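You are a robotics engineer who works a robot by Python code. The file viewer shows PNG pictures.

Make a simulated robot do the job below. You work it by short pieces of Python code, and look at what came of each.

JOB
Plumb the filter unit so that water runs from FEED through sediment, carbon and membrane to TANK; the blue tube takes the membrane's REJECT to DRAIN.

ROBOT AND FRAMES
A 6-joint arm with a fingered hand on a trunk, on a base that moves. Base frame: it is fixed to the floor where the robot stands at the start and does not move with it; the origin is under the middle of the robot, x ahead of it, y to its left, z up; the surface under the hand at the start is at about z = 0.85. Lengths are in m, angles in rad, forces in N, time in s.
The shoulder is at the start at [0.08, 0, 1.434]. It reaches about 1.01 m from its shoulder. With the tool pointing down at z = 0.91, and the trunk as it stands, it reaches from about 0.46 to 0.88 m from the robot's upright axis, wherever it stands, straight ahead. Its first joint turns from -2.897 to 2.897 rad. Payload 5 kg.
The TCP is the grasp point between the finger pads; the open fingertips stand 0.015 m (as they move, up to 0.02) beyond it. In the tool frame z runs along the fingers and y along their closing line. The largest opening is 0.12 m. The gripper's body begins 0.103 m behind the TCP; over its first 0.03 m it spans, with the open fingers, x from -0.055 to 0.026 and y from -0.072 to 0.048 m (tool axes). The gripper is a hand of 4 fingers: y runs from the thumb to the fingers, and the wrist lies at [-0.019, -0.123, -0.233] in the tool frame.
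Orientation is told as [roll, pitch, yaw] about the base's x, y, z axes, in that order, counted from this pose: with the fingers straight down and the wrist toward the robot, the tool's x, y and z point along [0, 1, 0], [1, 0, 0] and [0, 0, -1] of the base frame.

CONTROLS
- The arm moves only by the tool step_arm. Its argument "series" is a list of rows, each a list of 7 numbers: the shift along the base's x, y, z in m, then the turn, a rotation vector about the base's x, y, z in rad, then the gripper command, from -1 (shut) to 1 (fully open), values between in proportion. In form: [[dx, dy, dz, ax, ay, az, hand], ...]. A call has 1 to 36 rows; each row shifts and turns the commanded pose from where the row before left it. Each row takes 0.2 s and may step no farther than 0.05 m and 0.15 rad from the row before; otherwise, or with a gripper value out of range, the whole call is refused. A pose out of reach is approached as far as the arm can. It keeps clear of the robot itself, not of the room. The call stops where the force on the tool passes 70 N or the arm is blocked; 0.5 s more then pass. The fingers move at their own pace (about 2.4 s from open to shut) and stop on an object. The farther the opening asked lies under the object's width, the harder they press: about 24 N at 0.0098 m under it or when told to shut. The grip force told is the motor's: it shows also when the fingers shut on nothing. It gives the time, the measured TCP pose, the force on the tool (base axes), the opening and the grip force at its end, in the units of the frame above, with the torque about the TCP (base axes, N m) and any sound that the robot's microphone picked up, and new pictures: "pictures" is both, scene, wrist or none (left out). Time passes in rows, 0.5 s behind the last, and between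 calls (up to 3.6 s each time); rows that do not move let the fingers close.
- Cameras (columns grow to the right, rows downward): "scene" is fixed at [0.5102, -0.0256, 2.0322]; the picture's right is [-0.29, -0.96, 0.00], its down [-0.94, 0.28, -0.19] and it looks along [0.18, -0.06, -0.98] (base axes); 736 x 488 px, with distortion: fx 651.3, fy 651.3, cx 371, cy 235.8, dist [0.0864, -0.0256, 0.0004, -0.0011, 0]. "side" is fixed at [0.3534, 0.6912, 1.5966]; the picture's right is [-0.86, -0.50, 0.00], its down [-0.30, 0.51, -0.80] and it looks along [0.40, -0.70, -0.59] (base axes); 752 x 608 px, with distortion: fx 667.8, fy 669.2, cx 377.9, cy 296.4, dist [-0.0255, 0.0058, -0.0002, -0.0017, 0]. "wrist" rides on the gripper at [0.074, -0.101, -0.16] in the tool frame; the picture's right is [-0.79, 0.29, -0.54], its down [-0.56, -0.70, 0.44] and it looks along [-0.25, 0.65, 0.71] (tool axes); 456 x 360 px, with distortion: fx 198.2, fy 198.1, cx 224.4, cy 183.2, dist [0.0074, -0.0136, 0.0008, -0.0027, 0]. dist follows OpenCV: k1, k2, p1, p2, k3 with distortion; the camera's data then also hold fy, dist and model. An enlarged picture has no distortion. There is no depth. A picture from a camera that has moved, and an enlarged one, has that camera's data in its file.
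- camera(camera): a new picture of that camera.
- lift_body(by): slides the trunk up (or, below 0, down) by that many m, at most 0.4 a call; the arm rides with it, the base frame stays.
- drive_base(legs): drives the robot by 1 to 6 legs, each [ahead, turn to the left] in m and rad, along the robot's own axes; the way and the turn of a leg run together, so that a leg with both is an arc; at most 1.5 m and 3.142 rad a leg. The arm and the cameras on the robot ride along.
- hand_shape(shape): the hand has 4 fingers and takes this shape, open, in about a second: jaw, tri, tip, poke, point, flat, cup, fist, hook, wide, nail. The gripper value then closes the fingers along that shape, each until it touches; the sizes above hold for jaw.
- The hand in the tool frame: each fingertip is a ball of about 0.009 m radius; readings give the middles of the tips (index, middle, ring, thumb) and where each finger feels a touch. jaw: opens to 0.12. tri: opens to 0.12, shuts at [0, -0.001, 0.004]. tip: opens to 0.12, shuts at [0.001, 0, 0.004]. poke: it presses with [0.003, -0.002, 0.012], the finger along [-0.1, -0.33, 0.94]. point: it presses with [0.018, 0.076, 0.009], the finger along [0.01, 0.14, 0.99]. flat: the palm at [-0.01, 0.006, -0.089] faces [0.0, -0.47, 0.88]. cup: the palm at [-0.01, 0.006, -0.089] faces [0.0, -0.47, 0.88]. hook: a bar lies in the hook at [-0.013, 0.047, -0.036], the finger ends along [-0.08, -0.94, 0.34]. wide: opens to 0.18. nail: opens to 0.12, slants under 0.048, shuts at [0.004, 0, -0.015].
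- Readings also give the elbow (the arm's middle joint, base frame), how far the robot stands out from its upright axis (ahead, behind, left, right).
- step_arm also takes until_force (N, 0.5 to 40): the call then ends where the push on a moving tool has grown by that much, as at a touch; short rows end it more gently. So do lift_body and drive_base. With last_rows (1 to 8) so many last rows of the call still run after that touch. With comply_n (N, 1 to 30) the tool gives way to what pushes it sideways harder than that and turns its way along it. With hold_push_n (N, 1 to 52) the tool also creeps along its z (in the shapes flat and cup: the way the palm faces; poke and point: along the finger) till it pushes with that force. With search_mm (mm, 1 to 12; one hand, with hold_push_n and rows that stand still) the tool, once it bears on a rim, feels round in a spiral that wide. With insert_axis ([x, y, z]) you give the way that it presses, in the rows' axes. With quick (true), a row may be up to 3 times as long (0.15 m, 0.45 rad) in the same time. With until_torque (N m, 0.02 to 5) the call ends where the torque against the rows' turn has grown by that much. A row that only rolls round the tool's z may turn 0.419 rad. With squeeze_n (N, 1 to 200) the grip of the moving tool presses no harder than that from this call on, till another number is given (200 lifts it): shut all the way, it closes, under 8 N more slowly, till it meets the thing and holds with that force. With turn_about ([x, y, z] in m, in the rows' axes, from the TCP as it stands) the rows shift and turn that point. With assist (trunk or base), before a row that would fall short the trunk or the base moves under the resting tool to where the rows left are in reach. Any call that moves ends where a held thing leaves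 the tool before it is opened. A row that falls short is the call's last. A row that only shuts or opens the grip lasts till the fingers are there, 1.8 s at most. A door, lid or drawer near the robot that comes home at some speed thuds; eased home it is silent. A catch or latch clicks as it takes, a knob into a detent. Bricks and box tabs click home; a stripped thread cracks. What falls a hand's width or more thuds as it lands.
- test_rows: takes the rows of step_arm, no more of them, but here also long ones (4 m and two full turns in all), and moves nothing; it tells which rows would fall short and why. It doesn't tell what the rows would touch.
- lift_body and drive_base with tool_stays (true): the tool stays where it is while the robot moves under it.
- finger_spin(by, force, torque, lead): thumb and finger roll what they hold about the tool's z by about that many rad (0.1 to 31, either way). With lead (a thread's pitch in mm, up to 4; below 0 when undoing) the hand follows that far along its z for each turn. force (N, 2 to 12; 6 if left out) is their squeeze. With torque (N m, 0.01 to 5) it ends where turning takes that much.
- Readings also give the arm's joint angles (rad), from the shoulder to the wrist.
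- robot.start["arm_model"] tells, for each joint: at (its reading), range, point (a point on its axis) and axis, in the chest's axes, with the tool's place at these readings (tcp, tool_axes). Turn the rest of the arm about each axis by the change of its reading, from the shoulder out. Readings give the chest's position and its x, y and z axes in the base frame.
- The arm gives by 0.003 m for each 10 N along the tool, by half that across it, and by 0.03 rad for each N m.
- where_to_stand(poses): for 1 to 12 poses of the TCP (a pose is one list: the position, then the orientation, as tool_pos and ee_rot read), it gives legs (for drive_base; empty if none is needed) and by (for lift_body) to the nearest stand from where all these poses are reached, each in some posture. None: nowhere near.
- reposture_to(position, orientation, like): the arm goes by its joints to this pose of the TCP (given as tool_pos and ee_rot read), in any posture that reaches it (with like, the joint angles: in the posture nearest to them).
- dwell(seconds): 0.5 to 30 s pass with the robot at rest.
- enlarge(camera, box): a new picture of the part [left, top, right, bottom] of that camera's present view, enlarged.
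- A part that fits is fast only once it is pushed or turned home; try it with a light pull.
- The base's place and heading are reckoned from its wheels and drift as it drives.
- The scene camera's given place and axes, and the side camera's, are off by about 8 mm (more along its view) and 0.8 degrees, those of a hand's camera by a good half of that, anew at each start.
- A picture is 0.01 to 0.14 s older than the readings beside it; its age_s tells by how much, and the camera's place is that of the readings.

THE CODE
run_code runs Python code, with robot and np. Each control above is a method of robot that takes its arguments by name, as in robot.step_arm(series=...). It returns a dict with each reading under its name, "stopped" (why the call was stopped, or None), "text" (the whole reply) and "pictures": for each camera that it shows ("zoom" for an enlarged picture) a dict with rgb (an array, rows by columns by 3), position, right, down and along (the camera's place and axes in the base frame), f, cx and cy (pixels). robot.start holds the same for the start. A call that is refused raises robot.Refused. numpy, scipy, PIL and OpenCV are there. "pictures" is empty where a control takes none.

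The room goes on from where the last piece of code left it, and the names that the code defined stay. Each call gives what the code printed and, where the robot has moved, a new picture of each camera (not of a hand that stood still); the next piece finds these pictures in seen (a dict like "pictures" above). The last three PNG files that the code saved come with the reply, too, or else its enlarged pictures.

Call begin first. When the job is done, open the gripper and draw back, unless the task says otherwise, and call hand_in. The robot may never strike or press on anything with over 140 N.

Request:
begin()

```text
The code runs in /workdir/runs/start0.
time: 0.0
tool_pos: [0.5805, -0.4194, 1.2476]
ee_rot: [0.001, -0.002, 0.0]
wrist_force: [0.7, -0.2, -0.6]
torque: [0.01, 0.02, 0.04]
width: 0.1196
gripper_force: 0.1
shape: jaw
fingertips: [[0.0081, 0.0681, 0.0043], [-0.0134, 0.0695, 0.0048], [-0.0367, 0.069, 0.0], [0.0004, -0.0689, 0.0021]]
joint angles: [0.859, 0.935, 0.0, 1.595, 0.529, -2.011, -0.501]
elbow: [0.308, -0.2669, 1.2225]
trunk travel left (down, up): [-0.714, 0.126]
robot x, y, heading: [0.0011, -0.0022, 0.001]
stands out: [0.673, 0.296, 0.338, 0.492]
chest position: [0.0006, -0.0, 1.4349]
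chest axes: [[1.0, 0.0, -0.0001], [0.0, 1.0, 0.0002], [0.0001, -0.0002, 1.0]]
at 0 s; pictures: scene, wrist, side
```

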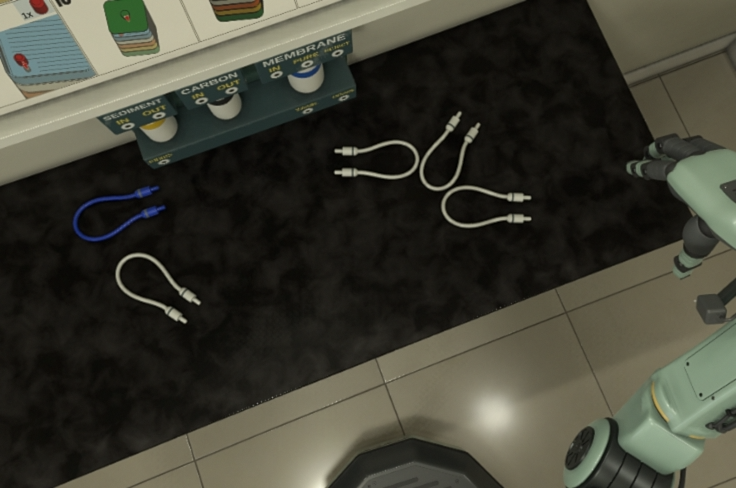

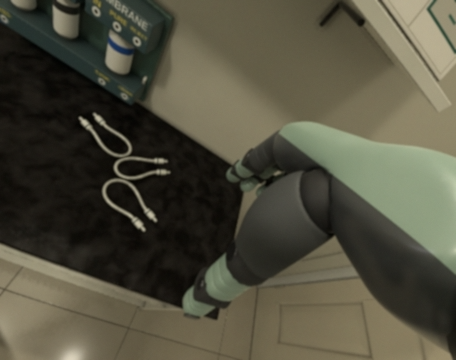

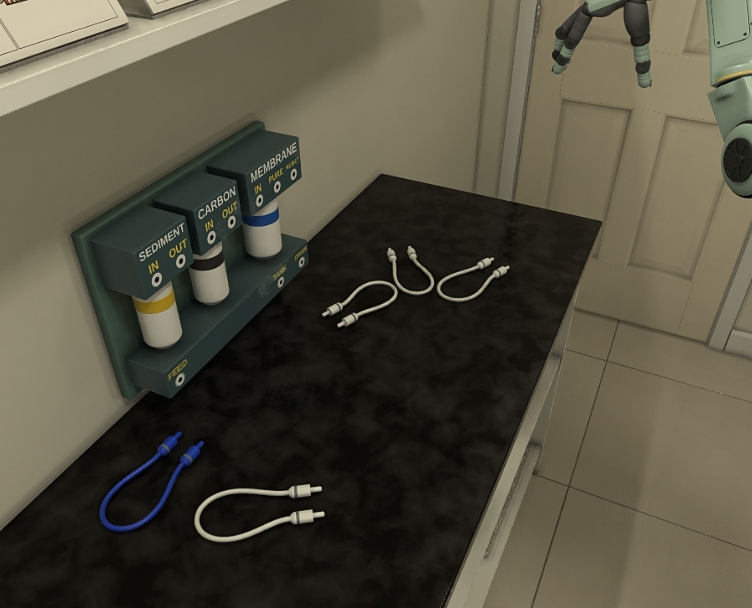

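```python
print(robot.start.keys())
print(robot.start['arm_model'])
for k,v in robot.start['pictures'].items():
    print(k,{a:b for a,b in v.items() if a!='rgb'})
from PIL import Image
z=robot.enlarge(camera='side',box=[60,110,330,410]); print(z['text'])
z1=z['pictures']['zoom']; print({a:b for a,b in z1.items() if a!='rgb'}, z1['rgb'].shape)
z=robot.enlarge(camera='scene',box=[90,20,370,180])
z=robot.enlarge(camera='side',box=[80,410,340,560])
```

```text
dict_keys(['stopped', 'text', 'time', 'tool_pos', 'ee_rot', 'wrist_force', 'torque', 'width', 'gripper_force', 'shape', 'fingertips', 'joint angles', 'elbow', 'trunk travel left (down, up)', 'robot x, y, heading', 'stands out', 'chest position', 'chest axes', 'pictures', 'arm_model'])
{'at': [0.858, 0.93619, 0.0, 1.59453, 0.52901, -2.0101, -0.50056], 'range': [[-2.86234, 2.86234], [-1.15192, 2.16421], [0.0, 0.0], [0.03491, 2.56563], [-2.86234, 2.86234], [-2.00713, 2.00713], [-3.00197, 3.00197]], 'point': [[0.0799, 0.0003, 0.1051], [0.0799, 0.0002, 0.0001], [0.1442, -0.0742, -0.0723], [0.3093, -0.2652, -0.2101], [0.3708, -0.3364, -0.1432], [0.4575, -0.4367, 0.0462], [0.4998, -0.4367, -0.0096]], 'axis': [[0.0001, -0.0002, -1.0], [-0.7566, -0.6539, 0.0], [0.0, 0.0, 0.0], [-0.7566, -0.6539, 0.0], [0.375, -0.4339, 0.8192], [-0.3828, -0.8773, -0.2894], [0.6047, -0.0011, -0.7965]], 'slides': [False, False, False, False, False, False, False], 'tcp': [0.5812, -0.4175, -0.1864], 'tool_axes': [[0.0006, 1.0, -0.0008], [1.0, -0.0006, 0.0036], [0.0036, -0.0008, -1.0]]}
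scene {'position': array([ 0.5102, -0.0256,  2.0322]), 'right': array([-0.2875, -0.9578,  0.    ]), 'down': array([-0.9399,  0.2822, -0.1922]), 'along': array([ 0.184 , -0.0553, -0.9814]), 'f': 651.3, 'cx': 371.0, 'cy': 235.8, 'fy': 651.3, 'dist': array([ 0.0864, -0.0256,  0.0004, -0.0011,  0.    ]), 'model': 'radial', 'age_s': 0.111}
wrist {'position': array([ 0.4802, -0.345 ,  1.407 ]), 'right': array([ 0.2863, -0.7886,  0.5441]), 'down': array([-0.6997, -0.5601, -0.4436]), 'along': array([ 0.6546, -0.2537, -0.7121]), 'f': 198.2, 'cx': 224.4, 'cy': 183.2, 'fy': 198.1, 'dist': array([ 0.0074, -0.0136,  0.0008, -0.0027,  0.    ]), 'model': 'radial', 'age_s': 0.125}
side {'position': array([0.3534, 0.6912, 1.5966]), 'right': array([-0.8643, -0.503 ,  0.    ]), 'down': array([-0.2986,  0.513 , -0.8048]), 'along': array([ 0.4048, -0.6956, -0.5936]), 'f': 667.8, 'cx': 377.9, 'cy': 296.4, 'fy': 669.2, 'dist': array([-0.0255,  0.0058, -0.0002, -0.0017,  0.    ]), 'model': 'radial', 'age_s': 0.121}
2.01 times; it has an f, cx and cy of its own
{'position': array([0.3534, 0.6912, 1.5966]), 'right': array([-0.8643, -0.503 ,  0.    ]), 'down': array([-0.2986,  0.513 , -0.8048]), 'along': array([ 0.4048, -0.6956, -0.5936]), 'f': 1343.5, 'cx': 745.2, 'cy': 376.1, 'age_s': 0.121} (605, 752, 3)
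at 0 s; pictures: 002_zoom.png, 003_zoom.png, 004_zoom.png
```

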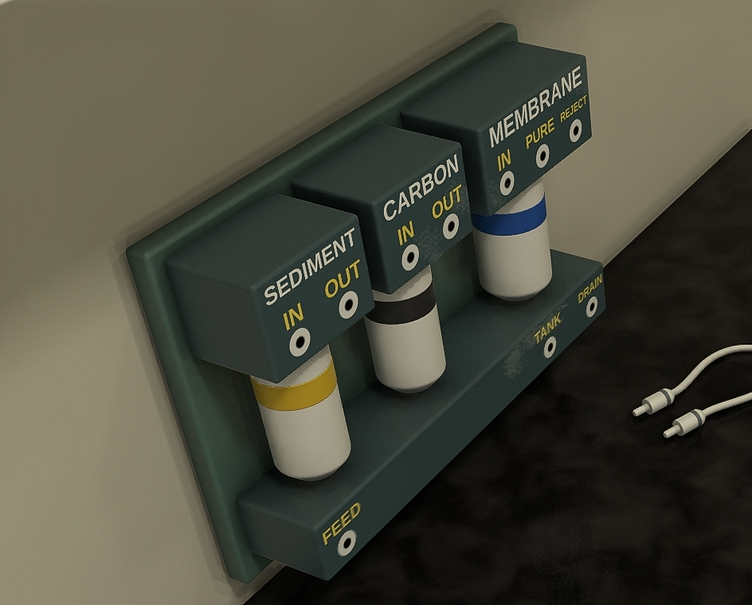

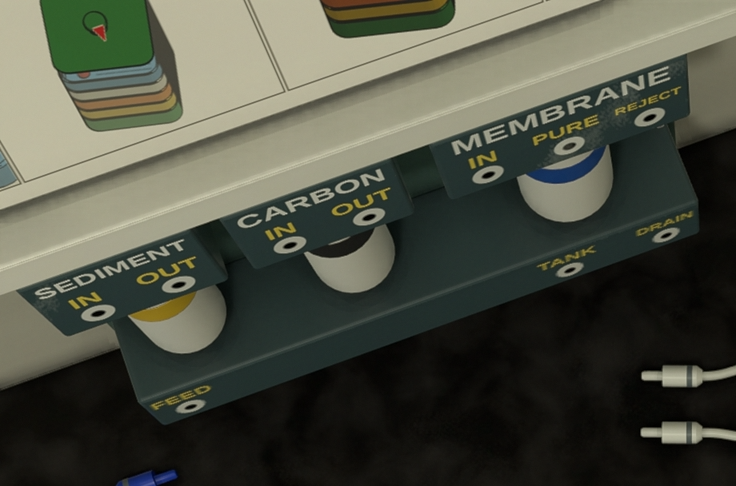

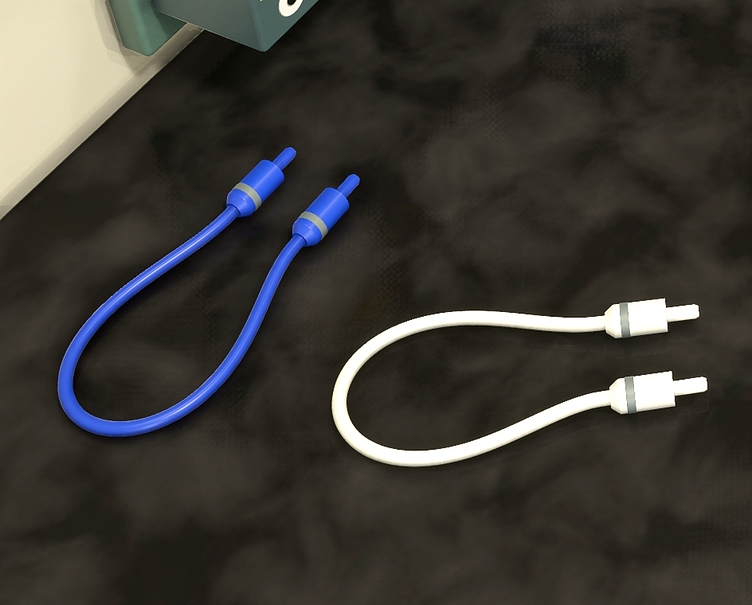

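```python
import cv2, pickle
from scipy.spatial.transform import Rotation as Rot
from PIL import Image, ImageDraw
np.set_printoptions(precision=4,suppress=True,linewidth=160)
def Kof(c): return np.array([[c['f'],0,c['cx']],[0,c.get('fy',c['f']),c['cy']],[0,0,1.]])
def Rof(c):
    R=np.array([c['right'],c['down'],c['along']],float)
    u,s,vt=np.linalg.svd(R); return u@vt
def ray(c,uv):
    d=np.array(c.get('dist',np.zeros(5)),float)
    p=cv2.undistortPoints(np.array(uv,float).reshape(1,1,2),Kof(c),d).ravel()
    v=Rof(c).T@np.array([p[0],p[1],1.]); return np.array(c['position'],float), v/np.linalg.norm(v)
def proj(c,P):
    P=np.atleast_2d(np.array(P,float)); q=(P-np.array(c['position']))@Rof(c).T
    uv,_=cv2.projectPoints(q,np.zeros(3),np.zeros(3),Kof(c),np.array(c.get('dist',np.zeros(5)),float))
    return uv.reshape(-1,2).squeeze()
def tri(rays):
    A=np.zeros((3,3));b=np.zeros(3)
    for o,v in rays:
        M=np.eye(3)-np.outer(v,v);A+=M;b+=M@o
    P=np.linalg.solve(A,b)
    return P,[np.linalg.norm(np.cross(P-o,v)) for o,v in rays]
def onz(c,uv,z):
    o,v=ray(c,uv); return o+v*(z-o[2])/v[2]
def onx(c,uv,x):
    o,v=ray(c,uv); return o+v*(x-o[0])/v[0]
def zoom(cam,box):
    return robot.enlarge(camera=cam,box=[int(b) for b in box])['pictures']['zoom']
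zs1=z1
zc1=zoom('scene',[90,20,370,180])
ps={'FEED':((347,543),(190,407)),'SI':((300,342),(98,314)),'SO':((348,305),(178,285)),'CI':((410,257),(289,245)),'CO':((451,226),(369,217)),'MI':((507,182),(488,175)),'MP':((542,156),(569,146)),'MR':((575,130),(650,117)),'TANK':((550,347),(569,270)),'DRAIN':((592,306),(666,235))}
for k,(a,b) in ps.items():
    print(k,*tri([ray(zs1,a),ray(zc1,b)]))
za=zoom('scene',[320,100,545,240]); zb=zoom('side',[310,230,520,340]); zc=zoom('scene',[60,175,220,335])
```

```text
FEED [0.952  0.224  0.9262] [np.float64(0.0038375330326753687), np.float64(0.0038375330326756506)]
SI [0.9516 0.2226 1.101 ] [np.float64(0.004529668844519636), np.float64(0.004529668844519867)]
SO [0.9553 0.1752 1.1012] [np.float64(0.004469523501431202), np.float64(0.00446952350143128)]
CI [0.96   0.1089 1.1023] [np.float64(0.004289530143763553), np.float64(0.0042895301437636665)]
CO [0.9633 0.0611 1.1025] [np.float64(0.004272335261811296), np.float64(0.00427233526181127)]
MI [ 0.968  -0.0105  1.104 ] [np.float64(0.004468868665747794), np.float64(0.004468868665747693)]
MP [ 0.9721 -0.0598  1.1032] [np.float64(0.004382411468060105), np.float64(0.004382411468060126)]
MR [ 0.9757 -0.1093  1.104 ] [np.float64(0.004482934763625936), np.float64(0.004482934763625959)]
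TANK [ 0.971  -0.0428  0.9292] [np.float64(0.0036542256534590036), np.float64(0.0036542256534589056)]
DRAIN [ 0.9759 -0.1121  0.9303] [np.float64(0.0037543221687211226), np.float64(0.0037543221687208017)]
at 0 s; pictures: 006_zoom.png, 007_zoom.png, 008_zoom.png
```

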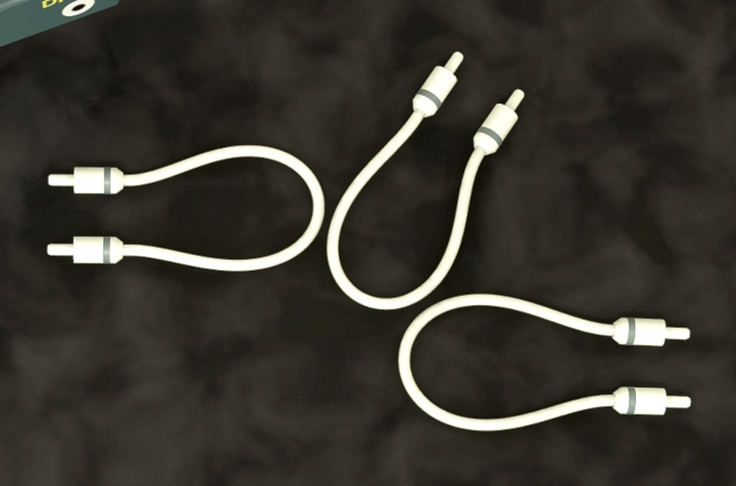

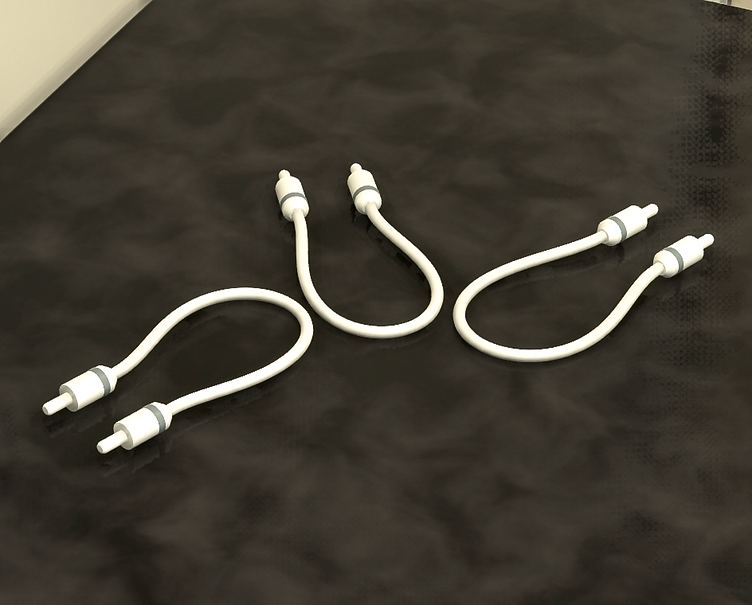

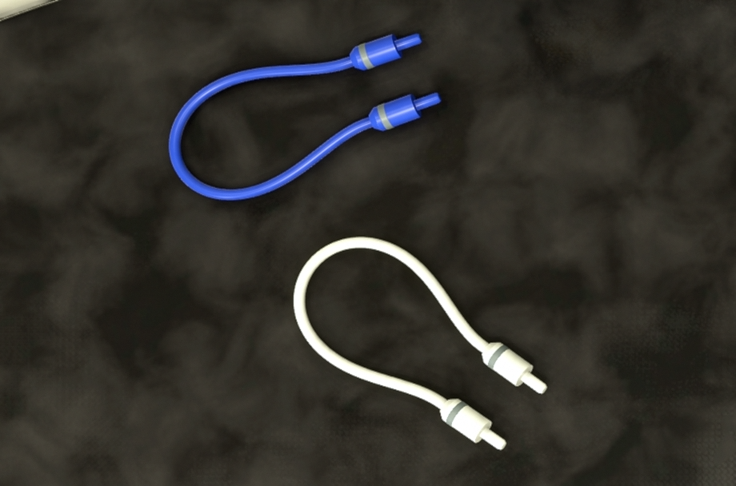

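```python
pl={'A1':((49,180),(45,410)),'A2':((48,250),(99,449)),'B1':((460,54),(283,173)),'B2':((520,92),(355,167)),'C1':((690,333),(655,208)),'C2':((691,402),(711,238))}
for k,(a,b) in pl.items():
    print(k,*tri([ray(za,a),ray(zb,b)]))
pl2={'A1b':((124,180),(113,371)),'A2b':((123,250),(171,408)),'B1b':((421,113),(298,213)),'B2b':((480,153),(371,207)),'C1b':((614,330),(602,236)),'C2b':((614,400),(658,268))}
for k,(a,b) in pl2.items():
    print(k,*tri([ray(za,a),ray(zb,b)]))
def plen(c,pts,z=0.858):
    P=np.array([onz(c,p,z) for p in pts]); return np.linalg.norm(np.diff(P,axis=0),axis=1).sum()
print(plen(za,[(124,180),(160,174),(200,158),(245,150),(290,165),(318,205),(300,245),(260,264),(220,265),(170,256),(123,250)]))
print(plen(za,[(421,113),(400,140),(360,180),(335,230),(340,280),(385,304),(430,288),(460,235),(468,190),(480,153)]))
print(plen(za,[(614,330),(570,322),(520,305),(470,299),(425,315),(404,360),(425,408),(480,426),(530,419),(570,406),(614,400)]))
print(plen(zc,[(351,62),(310,69),(250,74),(200,98),(175,145),(190,180),(230,194),(280,180),(330,145),(371,121)]))
print(plen(zc,[(487,347),(455,315),(420,270),(365,242),(320,255),(299,300),(320,348),(370,377),(410,389),(445,405)]))
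zd=zoom('scene',[330,140,375,185])
ze=zoom('side',[280,470,340,535])
zf=zoom('side',[135,235,205,300])
```

```text
A1 [ 0.908  -0.0721  0.8617] [np.float64(0.0034447130999879297), np.float64(0.003444713099987896)]
A2 [ 0.8682 -0.0601  0.8613] [np.float64(0.0033617429255299635), np.float64(0.0033617429255296143)]
B1 [ 0.912  -0.3208  0.8642] [np.float64(0.0033482764880686396), np.float64(0.00334827648806872)]
B2 [ 0.8795 -0.3467  0.8646] [np.float64(0.00297390665988609), np.float64(0.002973906659885876)]
C1 [ 0.7154 -0.3932  0.8647] [np.float64(0.0019343170132129646), np.float64(0.0019343170132130705)]
C2 [ 0.6775 -0.3805  0.8647] [np.float64(0.0017317921309724965), np.float64(0.0017317921309726197)]
A1b [ 0.8944 -0.1132  0.8646] [np.float64(0.0030810520696634485), np.float64(0.003081052069663467)]
A2b [ 0.8535 -0.1012  0.8653] [np.float64(0.002057352771533779), np.float64(0.002057352771534067)]
B1b [ 0.884  -0.288   0.8647] [np.float64(0.0032282157276794913), np.float64(0.0032282157276797706)]
B2b [ 0.8511 -0.3127  0.8657] [np.float64(0.003204967312658381), np.float64(0.0032049673126582413)]
C1b [ 0.7297 -0.3528  0.8643] [np.float64(0.0022453025778273314), np.float64(0.0022453025778271466)]
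C2b [ 0.6915 -0.3398  0.864 ] [np.float64(0.0021533765979451424), np.float64(0.002153376597945243)]
0.2585942291442939
0.2604418607898786
0.27946977265746953
0.2703284644864177
0.27244910866255034
at 0 s; pictures: 009_zoom.png, 010_zoom.png, 011_zoom.png
```

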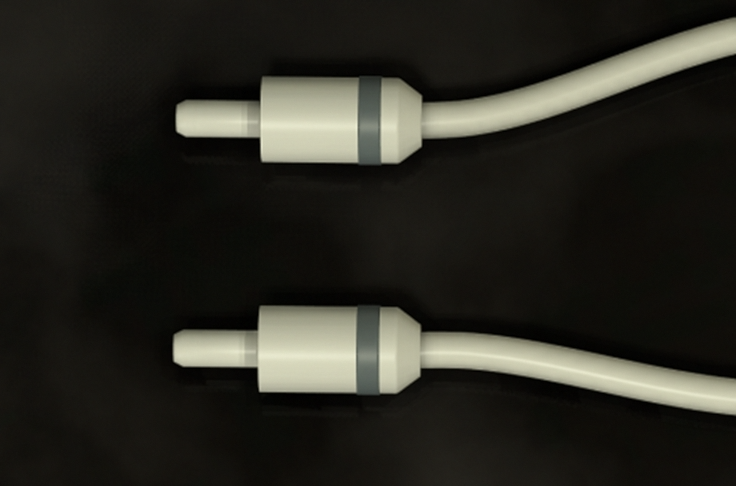

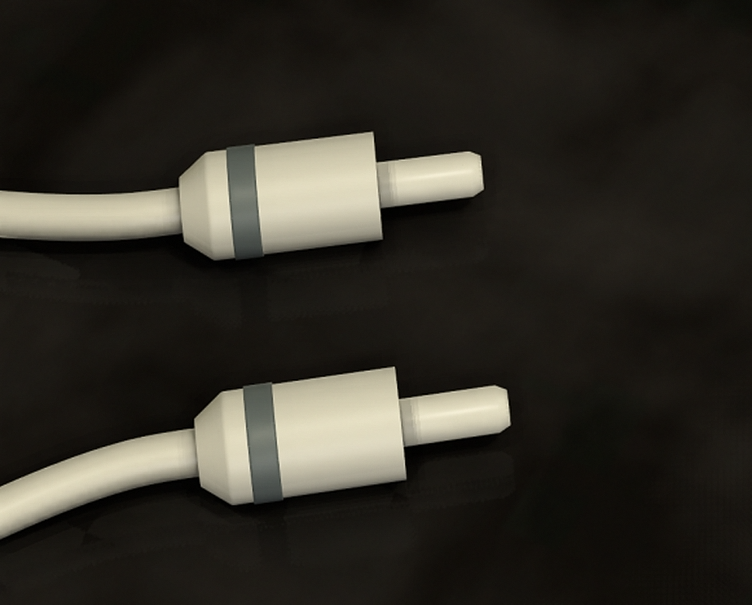

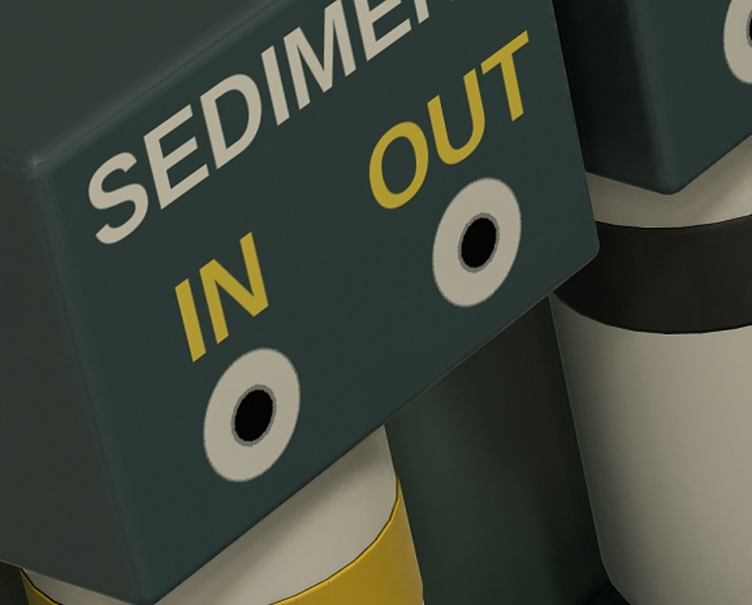

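```python
S0=robot.start['pictures']['scene']; D0=robot.start['pictures']['side']
print('counter front',onz(S0,(200,428),0.857),onz(S0,(620,263),0.857))
print('counter corner',onz(D0,(601,221),0.857),onz(D0,(381,174),0.857),onz(D0,(446,605),0.857),onz(D0,(0,531),0.857))
# shelf edge: intersect planes
def plane(c,a,b):
    o,v=ray(c,a);_,w=ray(c,b);n=np.cross(v,w);n/=np.linalg.norm(n);return n,n@o
n1,d1=plane(S0,(0,138),(430,2)); n2,d2=plane(D0,(0,116),(285,0))
for y in (0.4,0.2,0,-0.2):
    print('shelf',np.linalg.solve(np.array([n1,n2,[0,1,0]]),[d1,d2,y]))
for sh in ('tri','nail','tip'):
    r=robot.hand_shape(shape=sh); print(sh,r['fingertips'],r['width'])
print(r['text'])
z=zoom('side',[530,0,690,110])
r=robot.step_arm(series=[[0,0,0,0,0,0,-0.5]]*8,pictures='wrist'); print(r['text'])
z=zoom('side',[530,0,690,110]); z=zoom('scene',[600,110,736,300])
```

```text
counter front [0.493  0.2858 0.857 ] [ 0.5536 -0.5078  0.857 ]
counter corner [ 0.5718 -0.6665  0.857 ] [ 1.1081 -0.6211  0.857 ] [0.489  0.3016 0.857 ] [1.0202 0.4997 0.857 ]
shelf [0.8109 0.4    1.4223]
shelf [0.8184 0.2    1.4263]
shelf [0.8258 0.     1.4303]
shelf [ 0.8332 -0.2     1.4343]
tri [[0.0116, 0.0679, 0.0043], [-0.0107, 0.0687, 0.006], [-0.0329, -0.009, -0.0629], [0.0, -0.0699, 0.0022]] 0.1187
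nail [[-0.0005, 0.065, 0.0045], [-0.0116, -0.0043, -0.0495], [-0.0326, -0.0093, -0.0647], [0.0, -0.0699, 0.0022]] 0.1159
tip [[-0.0002, 0.0658, 0.0045], [-0.0108, -0.0035, -0.0549], [-0.0326, -0.0093, -0.0647], [0.0, -0.0699, 0.0022]] 0.1165
time: 2.7
tool_pos: [0.5804, -0.4194, 1.2476]
ee_rot: [0.001, -0.002, 0.0]
wrist_force: [-0.6, -0.1, 0.1]
torque: [0.01, -0.03, -0.01]
width: 0.1165
gripper_force: 0.1
shape: tip
fingertips: [[-0.0002, 0.0658, 0.0045], [-0.0108, -0.0035, -0.0549], [-0.0326, -0.0093, -0.0647], [0.0, -0.0699, 0.0022]]
joint angles: [0.859, 0.935, 0.0, 1.595, 0.529, -2.011, -0.501]
elbow: [0.308, -0.2669, 1.2225]
trunk travel left (down, up): [-0.714, 0.126]
robot x, y, heading: [0.0011, -0.0022, 0.001]
stands out: [0.659, 0.296, 0.338, 0.492]
chest position: [0.0006, -0.0001, 1.4349]
chest axes: [[1.0, 0.0, -0.0001], [0.0, 1.0, 0.0002], [0.0001, -0.0002, 1.0]]
time: 6.0
tool_pos: [0.5804, -0.4194, 1.2476]
ee_rot: [0.001, -0.002, 0.0]
wrist_force: [-0.6, 0.1, 0.9]
mean force: [0.15, -0.14, -0.23]
torque: [0.03, -0.01, 0.05]
width: 0.0315
gripper_force: 0.0
shape: tip
fingertips: [[0.0004, 0.0237, 0.0055], [-0.0108, -0.0035, -0.0549], [-0.0326, -0.0093, -0.0647], [0.0001, -0.0258, 0.0032]]
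joint angles: [0.859, 0.935, 0.0, 1.595, 0.529, -2.011, -0.501]
elbow: [0.308, -0.2669, 1.2225]
joints allow a turn about the tool's z of: [0.873, 0.0]
trunk travel left (down, up): [-0.714, 0.126]
robot x, y, heading: [0.0011, -0.0022, 0.001]
stands out: [0.637, 0.296, 0.338, 0.492]
chest position: [0.0006, -0.0001, 1.4349]
chest axes: [[1.0, 0.0, -0.0001], [0.0, 1.0, 0.0002], [0.0001, -0.0002, 1.0]]
at 6 s; pictures: scene, wrist, side, 015_zoom.png, 017_zoom.png, 018_zoom.png
```

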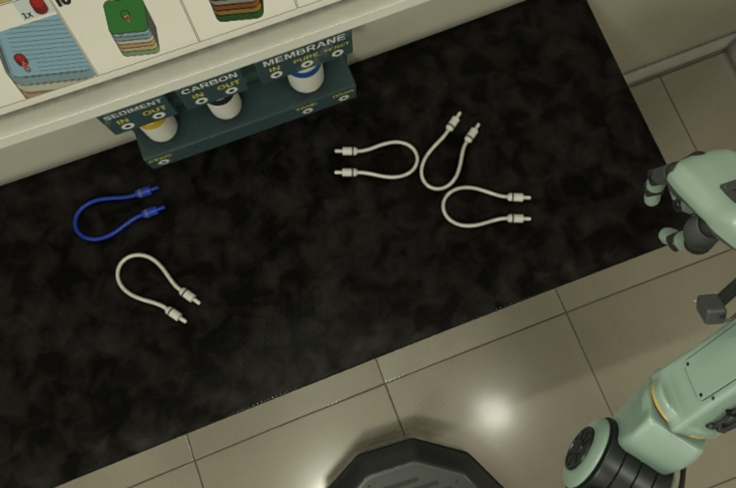

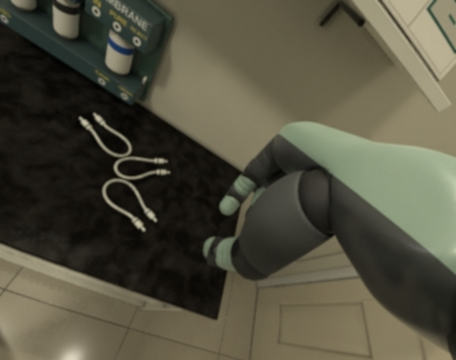

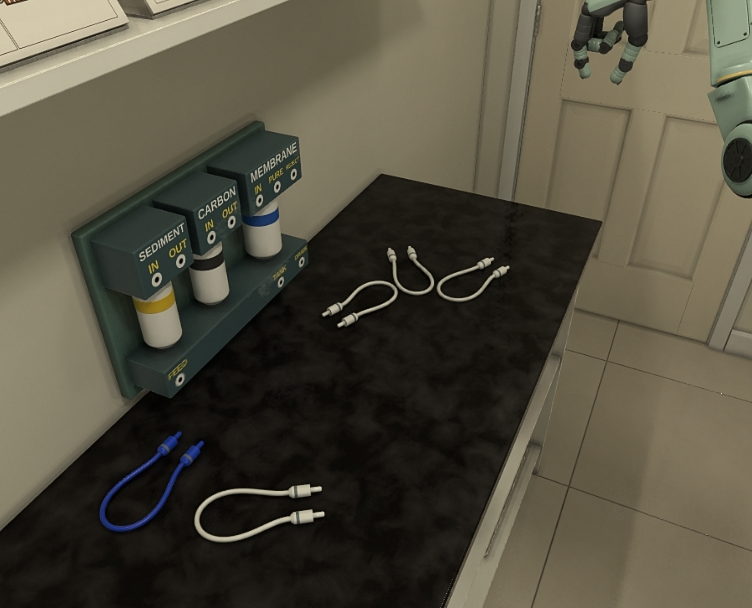

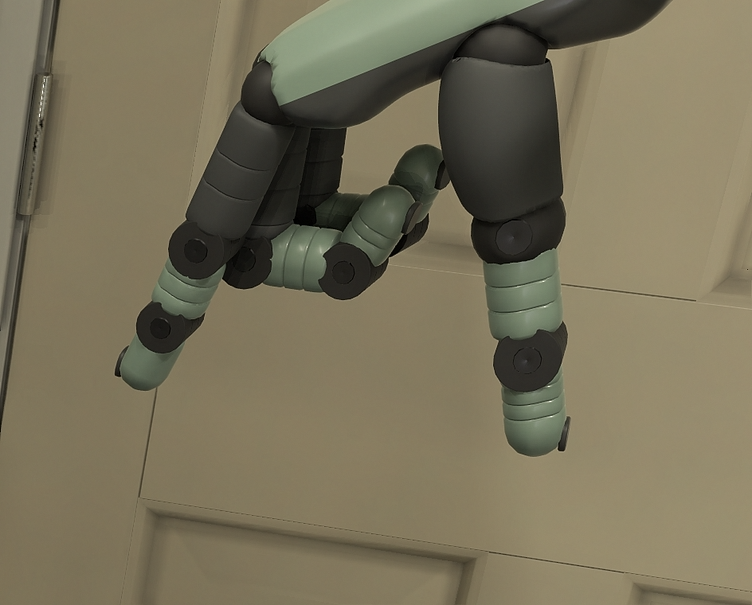

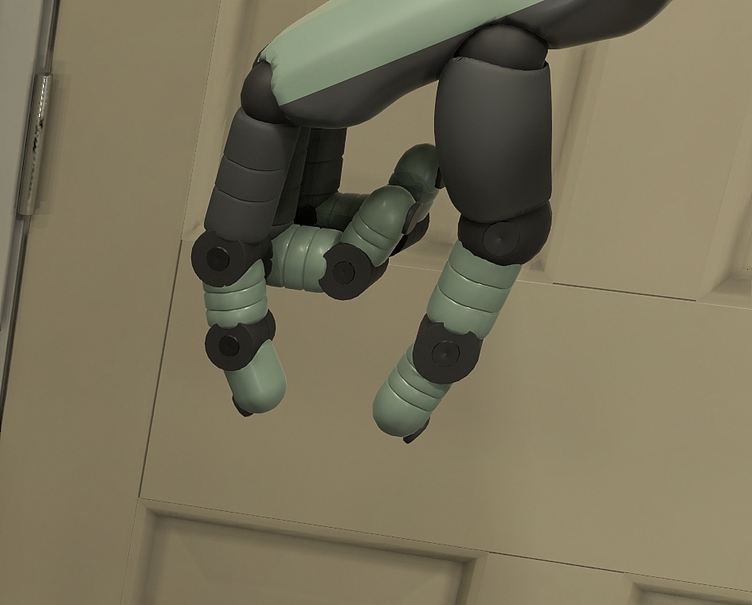

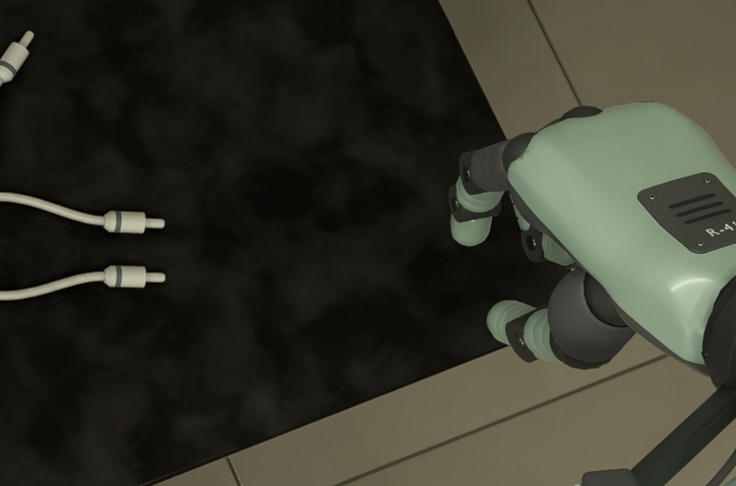

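```python
AM=robot.start['arm_model']
Q0=np.array(AM['at']);PT=np.array(AM['point']);AX=np.array(AM['axis'],float);RNG=np.array(AM['range'])
for i in range(7):
    if i!=2: AX[i]/=np.linalg.norm(AX[i])
TCP0=np.array(AM['tcp']);RT0=np.array(AM['tool_axes']).T
u,s,vt=np.linalg.svd(RT0);RT0=u@vt
R00=np.array([[0,1,0],[1,0,0],[0,0,-1.]]).T
def R_of(e): return Rot.from_euler('xyz',e).as_matrix()@R00
def e_of(R): return Rot.from_matrix(R@R00.T).as_euler('xyz')
def fk(q):
    R=np.eye(3);t=np.zeros(3);pts=[]
    for i in range(7):
        pts.append(R@PT[i]+t)
        if i==2: continue
        Ri=Rot.from_rotvec(AX[i]*(q[i]-Q0[i])).as_matrix()
        t=R@(PT[i]-Ri@PT[i])+t;R=R@Ri
    return R@TCP0+t,R@RT0,np.array(pts)
WT=RT0.T@(PT[5]-TCP0); print('wrist in tool',WT)
SH=PT[1]
def _pl(v): return np.array([np.hypot(v[0],v[1]),v[2]])
_u=_pl(PT[3]-SH);_w=_pl(PT[5]-SH)-_u
L1=np.linalg.norm(_u);L2=np.linalg.norm(_w);A1=np.arctan2(_u[1],_u[0]);A2=np.arctan2(_w[1],_w[0]);AZ0=np.arctan2(*(PT[5]-SH)[[1,0]])
def wrap(a): return (a+np.pi)%(2*np.pi)-np.pi
def sub1(k,p,q):
    p=p-k*(k@p);q=q-k*(k@q);return np.arctan2(k@np.cross(p,q),p@q)
def ik(p,R,chest=(0,0,1.435),head=0.0):
    Rz=Rot.from_rotvec([0,0,-head]).as_matrix()
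    p=Rz@(np.array(p)-np.array(chest));R=Rz@R
    W=p+R@WT-SH;r,h=_pl(W);d=np.hypot(r,h)
    if d>=L1+L2-1e-4: return []
    g=np.arccos(np.clip((d*d-L1*L1-L2*L2)/(2*L1*L2),-1,1))
    a1=np.arctan2(h,r)-np.arctan2(L2*np.sin(g),L1+L2*np.cos(g))
    q=Q0.copy();q[0]=Q0[0]-(np.arctan2(W[1],W[0])-AZ0);q[1]=Q0[1]+a1-A1;q[3]=Q0[3]+g-(A2-A1)
    _,Ra,_=fk(q);Ra=Ra@RT0.T
    M=Ra.T@R@RT0.T
    k5,k6,k7=AX[4],AX[5],AX[6];f=M@k7
    b=np.arccos(np.clip(k5@f,-1,1));b0=sub1(k6,k5,k7)
    out=[]
    for sg in (1,-1):
        d6=sg*b-b0;R6=Rot.from_rotvec(k6*d6).as_matrix()
        d5=sub1(k5,R6@k7,f);R5=Rot.from_rotvec(k5*d5).as_matrix()
        N=(R5@R6).T@M;d7=sub1(k7,k6,N@k6)
        qq=q.copy();qq[4]=wrap(Q0[4]+d5);qq[5]=wrap(Q0[5]+d6);qq[6]=wrap(Q0[6]+d7);out.append(qq)
    return out
IDX=[0,1,3,4,5,6]
def margin(q): return min(np.min((q-RNG[:,0])[IDX]),np.min((RNG[:,1]-q)[IDX]))
print(ik([0.5805,-0.4194,1.2476],R_of([0.001,-0.002,0]),(0.0006,0,1.4349)))
print(L1,L2)
def grasp_R(a,up,th,sgn=1):
    # a: plug axis (towards the stem); up: side on which the hand lies; th: lean back
    a=np.array(a,float);a/=np.linalg.norm(a);up=np.array(up,float);up=up-a*(a@up);up/=np.linalg.norm(up)
    z=a*np.sin(th)-up*np.cos(th);x=sgn*(a*np.cos(th)+up*np.sin(th));return np.array([x,np.cross(z,x),z]).T
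PORT={k:tri([ray(zs1,a),ray(zc1,b)])[0] for k,(a,b) in ps.items()}
NIN=np.array([np.cos(0.0725),np.sin(0.0725),0])
PL={}
for k in ('A1','A2','B1','B2','C1','C2'):
    t=onz(za,pl[k][0],0.864);b=onz(za,pl2[k+'b'][0],0.864);PL[k]=(t,b)
for k,(t,b) in {'U1':((421,39),(351,60)),'U2':((439,97),(371,119)),'D1':((545,390),(487,348)),'D2':((504,446),(445,405))}.items():
    PL[k]=(onz(zc,t,0.864),onz(zc,b,0.864))
for sgn in (1,-1):
  print('sgn',sgn)
  for k,P in PORT.items():
    if k in('SI','MR','FEED','DRAIN'):
        for q in ik(P-NIN*0.014,grasp_R(NIN,[0,0,1],0.6,sgn),(0.15,0.05,1.4)): print(k,q.round(2),round(margin(q),2))
  for k,(t,b) in PL.items():
    a=(t-b)/np.linalg.norm(t-b);g=t-a*0.029
    s=ik(g,grasp_R(a,[0,0,1],0.6,sgn),(0.15,0.05,1.4))
    print(k,g.round(3),round(np.degrees(np.arctan2(a[1],a[0]))),[(q.round(2),round(float(margin(q)),2)) for q in s])
```

```text
wrist in tool [-0.0195 -0.1229 -0.233 ]
[array([ 0.8619,  0.9368,  0.    ,  1.5897, -2.6104,  2.0097,  2.6374]), array([ 0.8619,  0.9368,  0.    ,  1.5897,  0.5312, -2.0099, -0.5041])]
0.4089566725216744 0.3421478913042812
sgn 1
FEED [-0.48  0.66  0.    1.05  2.32  1.48 -0.98] 0.53
FEED [-0.48  0.66  0.    1.05 -0.82 -1.48  2.16] 0.53
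SI [-0.47  0.77  0.    1.36  2.3   1.77 -1.3 ] 0.24
SI [-0.47  0.77  0.    1.36 -0.84 -1.77  1.85] 0.24
MR [ 0.08  0.68  0.    1.55  2.59  1.55 -1.71] 0.27
MR [ 0.08  0.68  0.    1.55 -0.55 -1.55  1.43] 0.46
DRAIN [ 0.09  0.53  0.    1.28  2.55  1.19 -1.48] 0.32
DRAIN [ 0.09  0.53  0.    1.28 -0.6  -1.19  1.66] 0.81
A1 [ 0.896 -0.101  0.864] 73 [(array([ 0.47,  0.49,  0.  ,  1.16, -2.47,  1.09,  3.02]), -0.02), (array([ 0.47,  0.49,  0.  ,  1.16,  0.67, -1.09, -0.12]), 0.92)]
A2 [ 0.856 -0.089  0.864] 73 [(array([ 0.48,  0.37,  0.  ,  1.34, -2.49,  1.15,  3.06]), -0.06), (array([ 0.48,  0.37,  0.  ,  1.34,  0.66, -1.15, -0.08]), 0.85)]
B1 [ 0.89  -0.3    0.864] -50 []
B2 [ 0.858 -0.325  0.864] -50 [(array([ 0.28,  0.85,  0.  ,  0.49,  2.27,  1.38, -0.59]), 0.46), (array([ 0.28,  0.85,  0.  ,  0.49, -0.87, -1.38,  2.56]), 0.45)]
C1 [ 0.723 -0.366  0.864] -109 []
C2 [ 0.685 -0.354  0.864] -108 []
U1 [0.927 0.285 0.864] -89 []
U2 [0.888 0.283 0.864] -88 []
D1 [0.722 0.253 0.864] -142 []
D2 [0.697 0.284 0.864] -140 []
sgn -1
FEED [-0.07  0.61  0.    1.2  -2.46  1.28  1.34] 0.4
FEED [-0.07  0.61  0.    1.2   0.68 -1.28 -1.8 ] 0.72
SI [-0.07  0.76  0.    1.46 -2.49  1.61  1.59] 0.37
SI [-0.07  0.76  0.    1.46  0.65 -1.61 -1.55] 0.4
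MR [ 0.44  0.99  0.    0.98 -2.28  1.74  1.11] 0.27
MR [ 0.44  0.99  0.    0.98  0.86 -1.74 -2.03] 0.27
DRAIN [ 0.44  0.96  0.    0.54 -2.29  1.42  0.75] 0.5
DRAIN [ 0.44  0.96  0.    0.54  0.85 -1.42 -2.39] 0.5
A1 [ 0.896 -0.101  0.864] 73 []
A2 [ 0.856 -0.089  0.864] 73 []
B1 [ 0.89  -0.3    0.864] -50 [(array([ 0.61,  0.58,  0.  ,  1.06, -2.56,  1.  ,  1.47]), 0.31), (array([ 0.61,  0.58,  0.  ,  1.06,  0.59, -1.  , -1.67]), 1.01)]
B2 [ 0.858 -0.325  0.864] -50 [(array([ 0.67,  0.55,  0.  ,  1.12, -2.53,  1.05,  1.42]), 0.34), (array([ 0.67,  0.55,  0.  ,  1.12,  0.62, -1.05, -1.72]), 0.95)]
C1 [ 0.723 -0.366  0.864] -109 [(array([0.57, 0.29, 0.  , 1.53, 2.79, 1.04, 2.75]), 0.07), (array([ 0.57,  0.29,  0.  ,  1.53, -0.35, -1.04, -0.39]), 0.97)]
C2 [ 0.685 -0.354  0.864] -108 [(array([0.6 , 0.19, 0.  , 1.66, 2.83, 1.06, 2.69]), 0.03), (array([ 0.6 ,  0.19,  0.  ,  1.66, -0.31, -1.06, -0.45]), 0.9)]
U1 [0.927 0.285 0.864] -89 [(array([-0.55,  0.94,  0.  ,  0.38,  2.25,  1.11, -2.48]), 0.34), (array([-0.55,  0.94,  0.  ,  0.38, -0.89, -1.11,  0.66]), 0.34)]
U2 [0.888 0.283 0.864] -88 [(array([-0.57,  0.71,  0.  ,  0.83,  2.32,  1.26, -2.66]), 0.34), (array([-0.57,  0.71,  0.  ,  0.83, -0.82, -1.26,  0.48]), 0.75)]
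D1 [0.722 0.253 0.864] -142 [(array([-0.63,  0.69,  0.  ,  0.87,  2.39,  2.  , -1.98]), 0.0), (array([-0.63,  0.69,  0.  ,  0.87, -0.75, -2.  ,  1.16]), 0.0)]
D2 [0.697 0.284 0.864] -140 [(array([-0.7 ,  0.67,  0.  ,  0.9 ,  2.41,  2.04, -1.95]), -0.04), (array([-0.7 ,  0.67,  0.  ,  0.9 , -0.74, -2.04,  1.19]), -0.04)]
at 6 s; pictures: none, as the robot has not moved
```

```python
for z_ in (0.1,0.2,0.3,0.4): print(onz(S0,(410,438),z_),onz(S0,(360,452),z_),onz(S0,(470,452),z_))
for k,P in PORT.items():
    print(k,[(q.round(2),round(float(margin(q)),2)) for q in ik(P-NIN*0.014,grasp_R(NIN,[0,0,1],0.6,1),(0.14,0.0,1.435))[1:]])
z=zoom('side',[430,300,752,608])
z=zoom('wrist',[0,0,228,180])
print({a:b for a,b in z.items() if a!='rgb'},z['rgb'].shape)
z=zoom('wrist',[170,170,290,290])
```

```text
[ 0.2829 -0.0728  0.1   ] [0.2878 0.0732 0.1   ] [ 0.1996 -0.2232  0.1   ]
[ 0.2946 -0.0703  0.2   ] [0.2993 0.0681 0.2   ] [ 0.2157 -0.2129  0.2   ]
[ 0.3064 -0.0679  0.3   ] [0.3108 0.063  0.3   ] [ 0.2318 -0.2027  0.3   ]
[ 0.3182 -0.0654  0.4   ] [0.3223 0.0579 0.4   ] [ 0.2479 -0.1925  0.4   ]
FEED [(array([-0.54,  0.8 ,  0.  ,  0.67, -0.86, -1.37,  2.38]), 0.62)]
SI [(array([-0.54,  0.82,  0.  ,  1.15, -0.84, -1.7 ,  2.  ]), 0.3)]
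SO [(array([-0.47,  0.77,  0.  ,  1.25, -0.82, -1.69,  1.92]), 0.31)]
CI [(array([-0.37,  0.71,  0.  ,  1.37, -0.79, -1.67,  1.82]), 0.34)]
CO [(array([-0.29,  0.68,  0.  ,  1.43, -0.76, -1.64,  1.75]), 0.37)]
MI [(array([-0.17,  0.66,  0.  ,  1.48, -0.7 , -1.6 ,  1.66]), 0.41)]
MP [(array([-0.09,  0.65,  0.  ,  1.49, -0.65, -1.55,  1.6 ]), 0.45)]
MR [(array([-0.  ,  0.65,  0.  ,  1.48, -0.61, -1.51,  1.54]), 0.5)]
TANK [(array([-0.12,  0.54,  0.  ,  1.16, -0.72, -1.23,  1.9 ]), 0.78)]
DRAIN [(array([ 0.  ,  0.54,  0.  ,  1.15, -0.67, -1.15,  1.81]), 0.86)]
{'position': array([ 0.4801, -0.3451,  1.4071]), 'right': array([ 0.2863, -0.7886,  0.5441]), 'down': array([-0.6997, -0.5601, -0.4436]), 'along': array([ 0.6546, -0.2537, -0.7121]), 'f': 373.1, 'cx': 446.2, 'cy': 365.5, 'age_s': 0.125} (360, 456, 3)
at 6 s; pictures: 020_zoom.png, 021_zoom.png, 022_zoom.png
```

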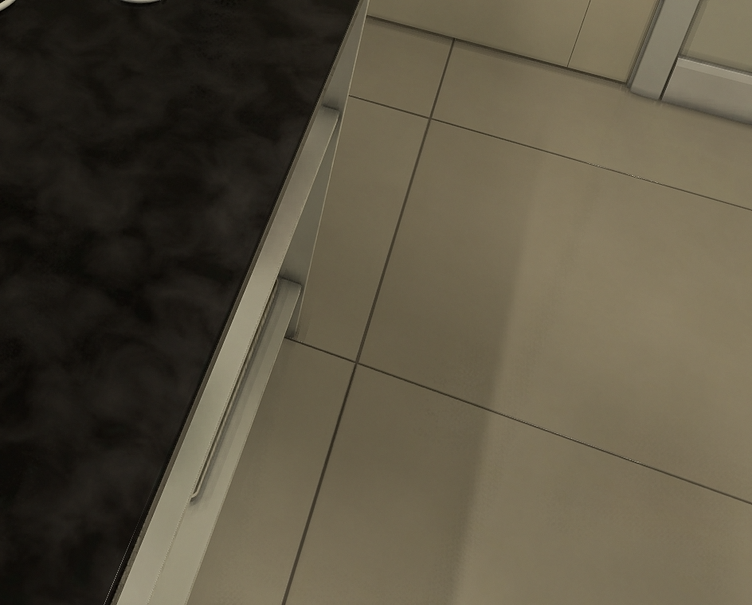

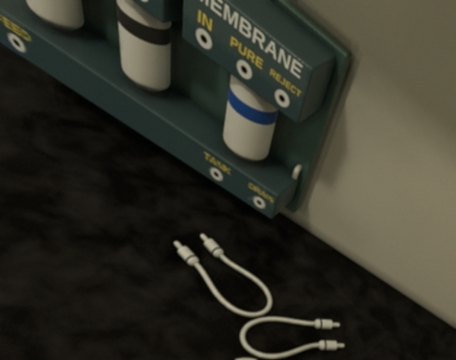

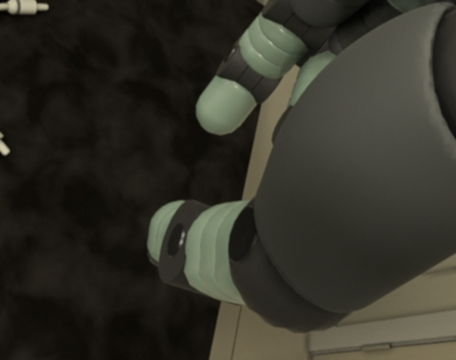

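```python
r=robot.drive_base(legs=[[0.14,0.0]],until_force=15); print(r['text'])
```

```text
time: 9.3
tool_pos: [0.7234, -0.4161, 1.2465]
ee_rot: [0.001, 0.0, 0.002]
wrist_force: [-0.6, -0.6, -0.5]
torque: [-0.01, 0.02, 0.03]
width: 0.0315
gripper_force: 0.1
shape: tip
fingertips: [[0.0004, 0.0237, 0.0055], [-0.0108, -0.0035, -0.0549], [-0.0326, -0.0093, -0.0647], [0.0001, -0.0258, 0.0032]]
joint angles: [0.859, 0.935, 0.0, 1.593, 0.529, -2.011, -0.501]
elbow: [0.4476, -0.263, 1.224]
trunk travel left (down, up): [-0.714, 0.126]
robot x, y, heading: [0.1422, -0.0003, 0.005]
stands out: [0.638, 0.296, 0.338, 0.492]
chest position: [0.1405, -0.0001, 1.4345]
chest axes: [[1.0, 0.0018, -0.0008], [-0.0018, 1.0, 0.0002], [0.0008, -0.0002, 1.0]]
at 9 s; pictures: scene, wrist, side
```

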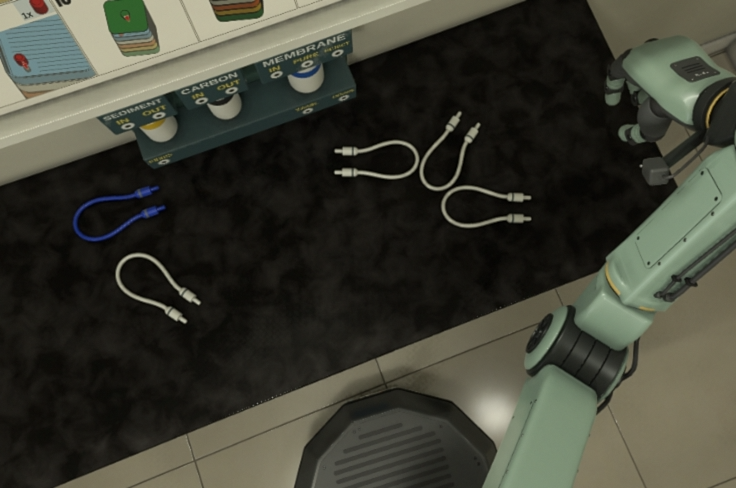

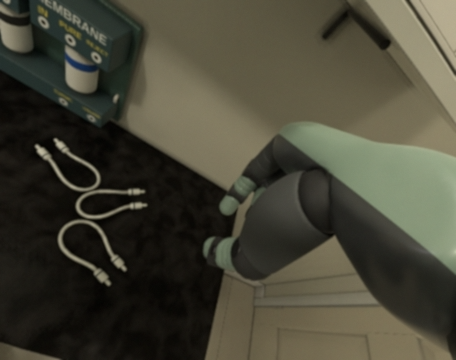

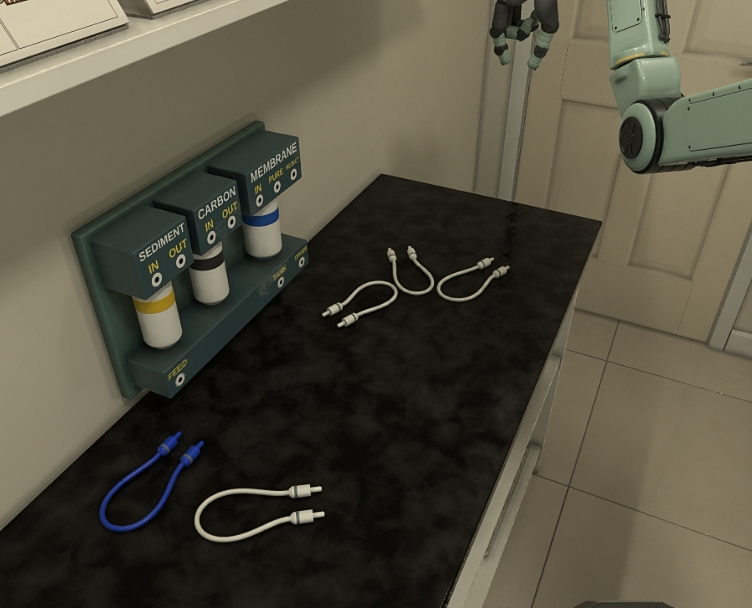

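```python
ST={'r':r,'g':-0.5}
TY=np.array([-NIN[1],NIN[0],0]); UP=np.array([0,0,1.])
ZC=0.857
def cur():
    r=ST['r'];return np.array(r['tool_pos']),R_of(r['ee_rot'])
def chest():
    r=ST['r'];ax=np.array(r['chest axes']);return np.array(r['chest position']),r['robot x, y, heading'][2]
HS=[((0,0.025,0.005),0.009),((0,-0.025,0.003),0.010),((0.003,0.042,-0.02),0.011),((0,-0.05,-0.02),0.012),((0.008,0.045,-0.045),0.012),((0,-0.05,-0.05),0.016),((0,-0.045,-0.08),0.022),
 ((-0.013,0.04,-0.04),0.012),((-0.036,0.035,-0.045),0.012),((-0.013,0.012,-0.036),0.011),((-0.035,0.005,-0.045),0.011),((0.012,0.035,-0.09),0.017),((-0.043,0.03,-0.09),0.017),((-0.015,-0.01,-0.115),0.04),((-0.019,-0.055,-0.145),0.04),((-0.019,-0.085,-0.185),0.045),((0.074,-0.101,-0.16),0.025)]
def boxd(P,lo,hi):
    d=np.maximum(np.maximum(lo-P,P-hi),0);n=np.linalg.norm(d)
    return n if n>0 else -np.min(np.minimum(P-lo,hi-P))
def envd(P):
    o=PORT['CO'];l=np.array([(P-o)@NIN,(P-o)@TY,P[2]])
    return {'counter':boxd(l,np.array([-0.46,-2,0]),np.array([1,2,ZC])),'wall':0.09-l[0],'unit':boxd(l,np.array([0,-0.2,0.90]),np.array([0.2,0.21,1.18])),'shelf':boxd(l,np.array([-0.155,-2,1.40]),np.array([1,2,2.0]))}
def clear(p,R,q=None,skip=0):
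    best=(9,None)
    sph=[(p+R@np.array(c),rr,'h%d'%i) for i,(c,rr) in enumerate(HS)][skip:]
    if q is not None:
        c,h=chest();Rz=Rot.from_rotvec([0,0,h]).as_matrix();pts=fk(q)[2]@Rz.T+c
        for a,b,nm in ((pts[1],pts[3],'upper'),(pts[3],pts[4],'fore0'),(pts[4],pts[5],'fore')):
            for t in np.linspace(0,1,5): sph.append((a+(b-a)*t,0.06,nm))
    for P,rr,nm in sph:
        for k,d in envd(P).items():
            if d-rr<best[0]: best=(round(float(d-rr),4),nm+'/'+k)
    return best
def path(p0,R0,p1,R1,ds=0.02,da=0.1):
    rv=Rot.from_matrix(R1@R0.T).as_rotvec();n=max(1,int(np.ceil(max(np.linalg.norm(p1-p0)/ds,np.linalg.norm(rv)/da))))
    return n,(p1-p0)/n,rv/n
def check(wps,start=None,q0=None,skip=0):
    p0,R0=start or cur();q=np.array(ST['r']['joint angles']) if q0 is None else q0;c,h=chest();wm=9;wc=(9,None)
    for p1,R1 in wps:
        n,dp,rv=path(p0,R0,np.array(p1,float),R1)
        for i in range(1,n+1):
            p=p0+dp*i;R=Rot.from_rotvec(rv*i).as_matrix()@R0;s=ik(p,R,c,h)
            if not s: return dict(ok=False,why='reach',p=p)
            s=[q+wrap(x-q) for x in s];q=min(s,key=lambda x:np.abs(x-q).sum());wm=min(wm,margin(q));cl=clear(p,R,q,skip)
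            if cl[0]<wc[0]: wc=cl
        p0,R0=np.array(p1,float),R1
    return dict(ok=True,margin=round(float(wm),2),clear=wc,q=q.round(2))
def step(rows,**kw):
    r=robot.step_arm(series=[[float(x) for x in row] for row in rows],**kw);ST['r']=r;ST['g']=float(rows[-1][6]);return r
def brief(r=None):
    r=r or ST['r'];print('t',r['time'],'pos',r['tool_pos'],'rot',r['ee_rot'],'F',r.get('mean force',r['wrist_force']),'T',r['torque'],'w',r['width'],'gf',r['gripper_force'],'stop',r['stopped'],{k:v for k,v in r.items() if k not in KNOWN})
KNOWN=set(robot.start.keys())|{'mean force',"joints allow a turn about the tool's z of"}
def move(p1,R1=None,g=None,ds=0.02,da=0.1,hold=1,minclear=0.0,quiet=False,**kw):
    p0,R0=cur();p1=np.array(p1,float);R1=R0 if R1 is None else R1;g=ST['g'] if g is None else g
    ck=check([(p1,R1)])
    if not ck['ok'] or ck['margin']<-0.02 or ck['clear'][0]<minclear: raise RuntimeError(str(ck))
    n,dp,rv=path(p0,R0,p1,R1,ds,da);rows=[list(dp)+list(rv)+[g]]*n+[[0]*6+[g]]*hold
    while rows:
        r=step(rows[:36],**kw);rows=rows[36:]
        if r['stopped']: break
    if not quiet:
        p,R=cur();print('err mm',((p-p1)*1e3).round(1),'deg',np.degrees(Rot.from_matrix(R@R1.T).as_rotvec()).round(2),end=' | ');brief()
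    return r
RI=grasp_R(NIN,UP,0.6,1)
print(check([((0.72,-0.25,1.12),cur()[1]),((0.80,-0.05,1.08),RI)]))
move((0.72,-0.25,1.12)); move((0.80,-0.05,1.08),RI)
```

```text
{'ok': True, 'margin': -0.01, 'clear': (0.0943, 'h11/shelf'), 'q': array([-0.14,  0.29,  0.  ,  2.04, -0.69, -1.73,  1.52])}
err mm [-2.2  0.2  1.7] deg [ 0.   -0.11 -0.11] | t 12.0 pos [0.7178, -0.2498, 1.1217] rot [0.001, -0.002, 0.0] F [-0.8, 0.0, -0.5] T [0.02, 0.0, -0.03] w 0.0315 gf 0.0 stop None {}
err mm [-1.5 -0.1  0.2] deg [-0.25  0.33 -0.16] | t 15.7 pos [0.7985, -0.0501, 1.0802] rot [0.594, -0.004, -1.501] F [0.1, 0.1, -0.1] T [0.03, -0.03, -0.02] w 0.0315 gf 0.1 stop None {}
at 16 s; pictures: scene, wrist, side
```

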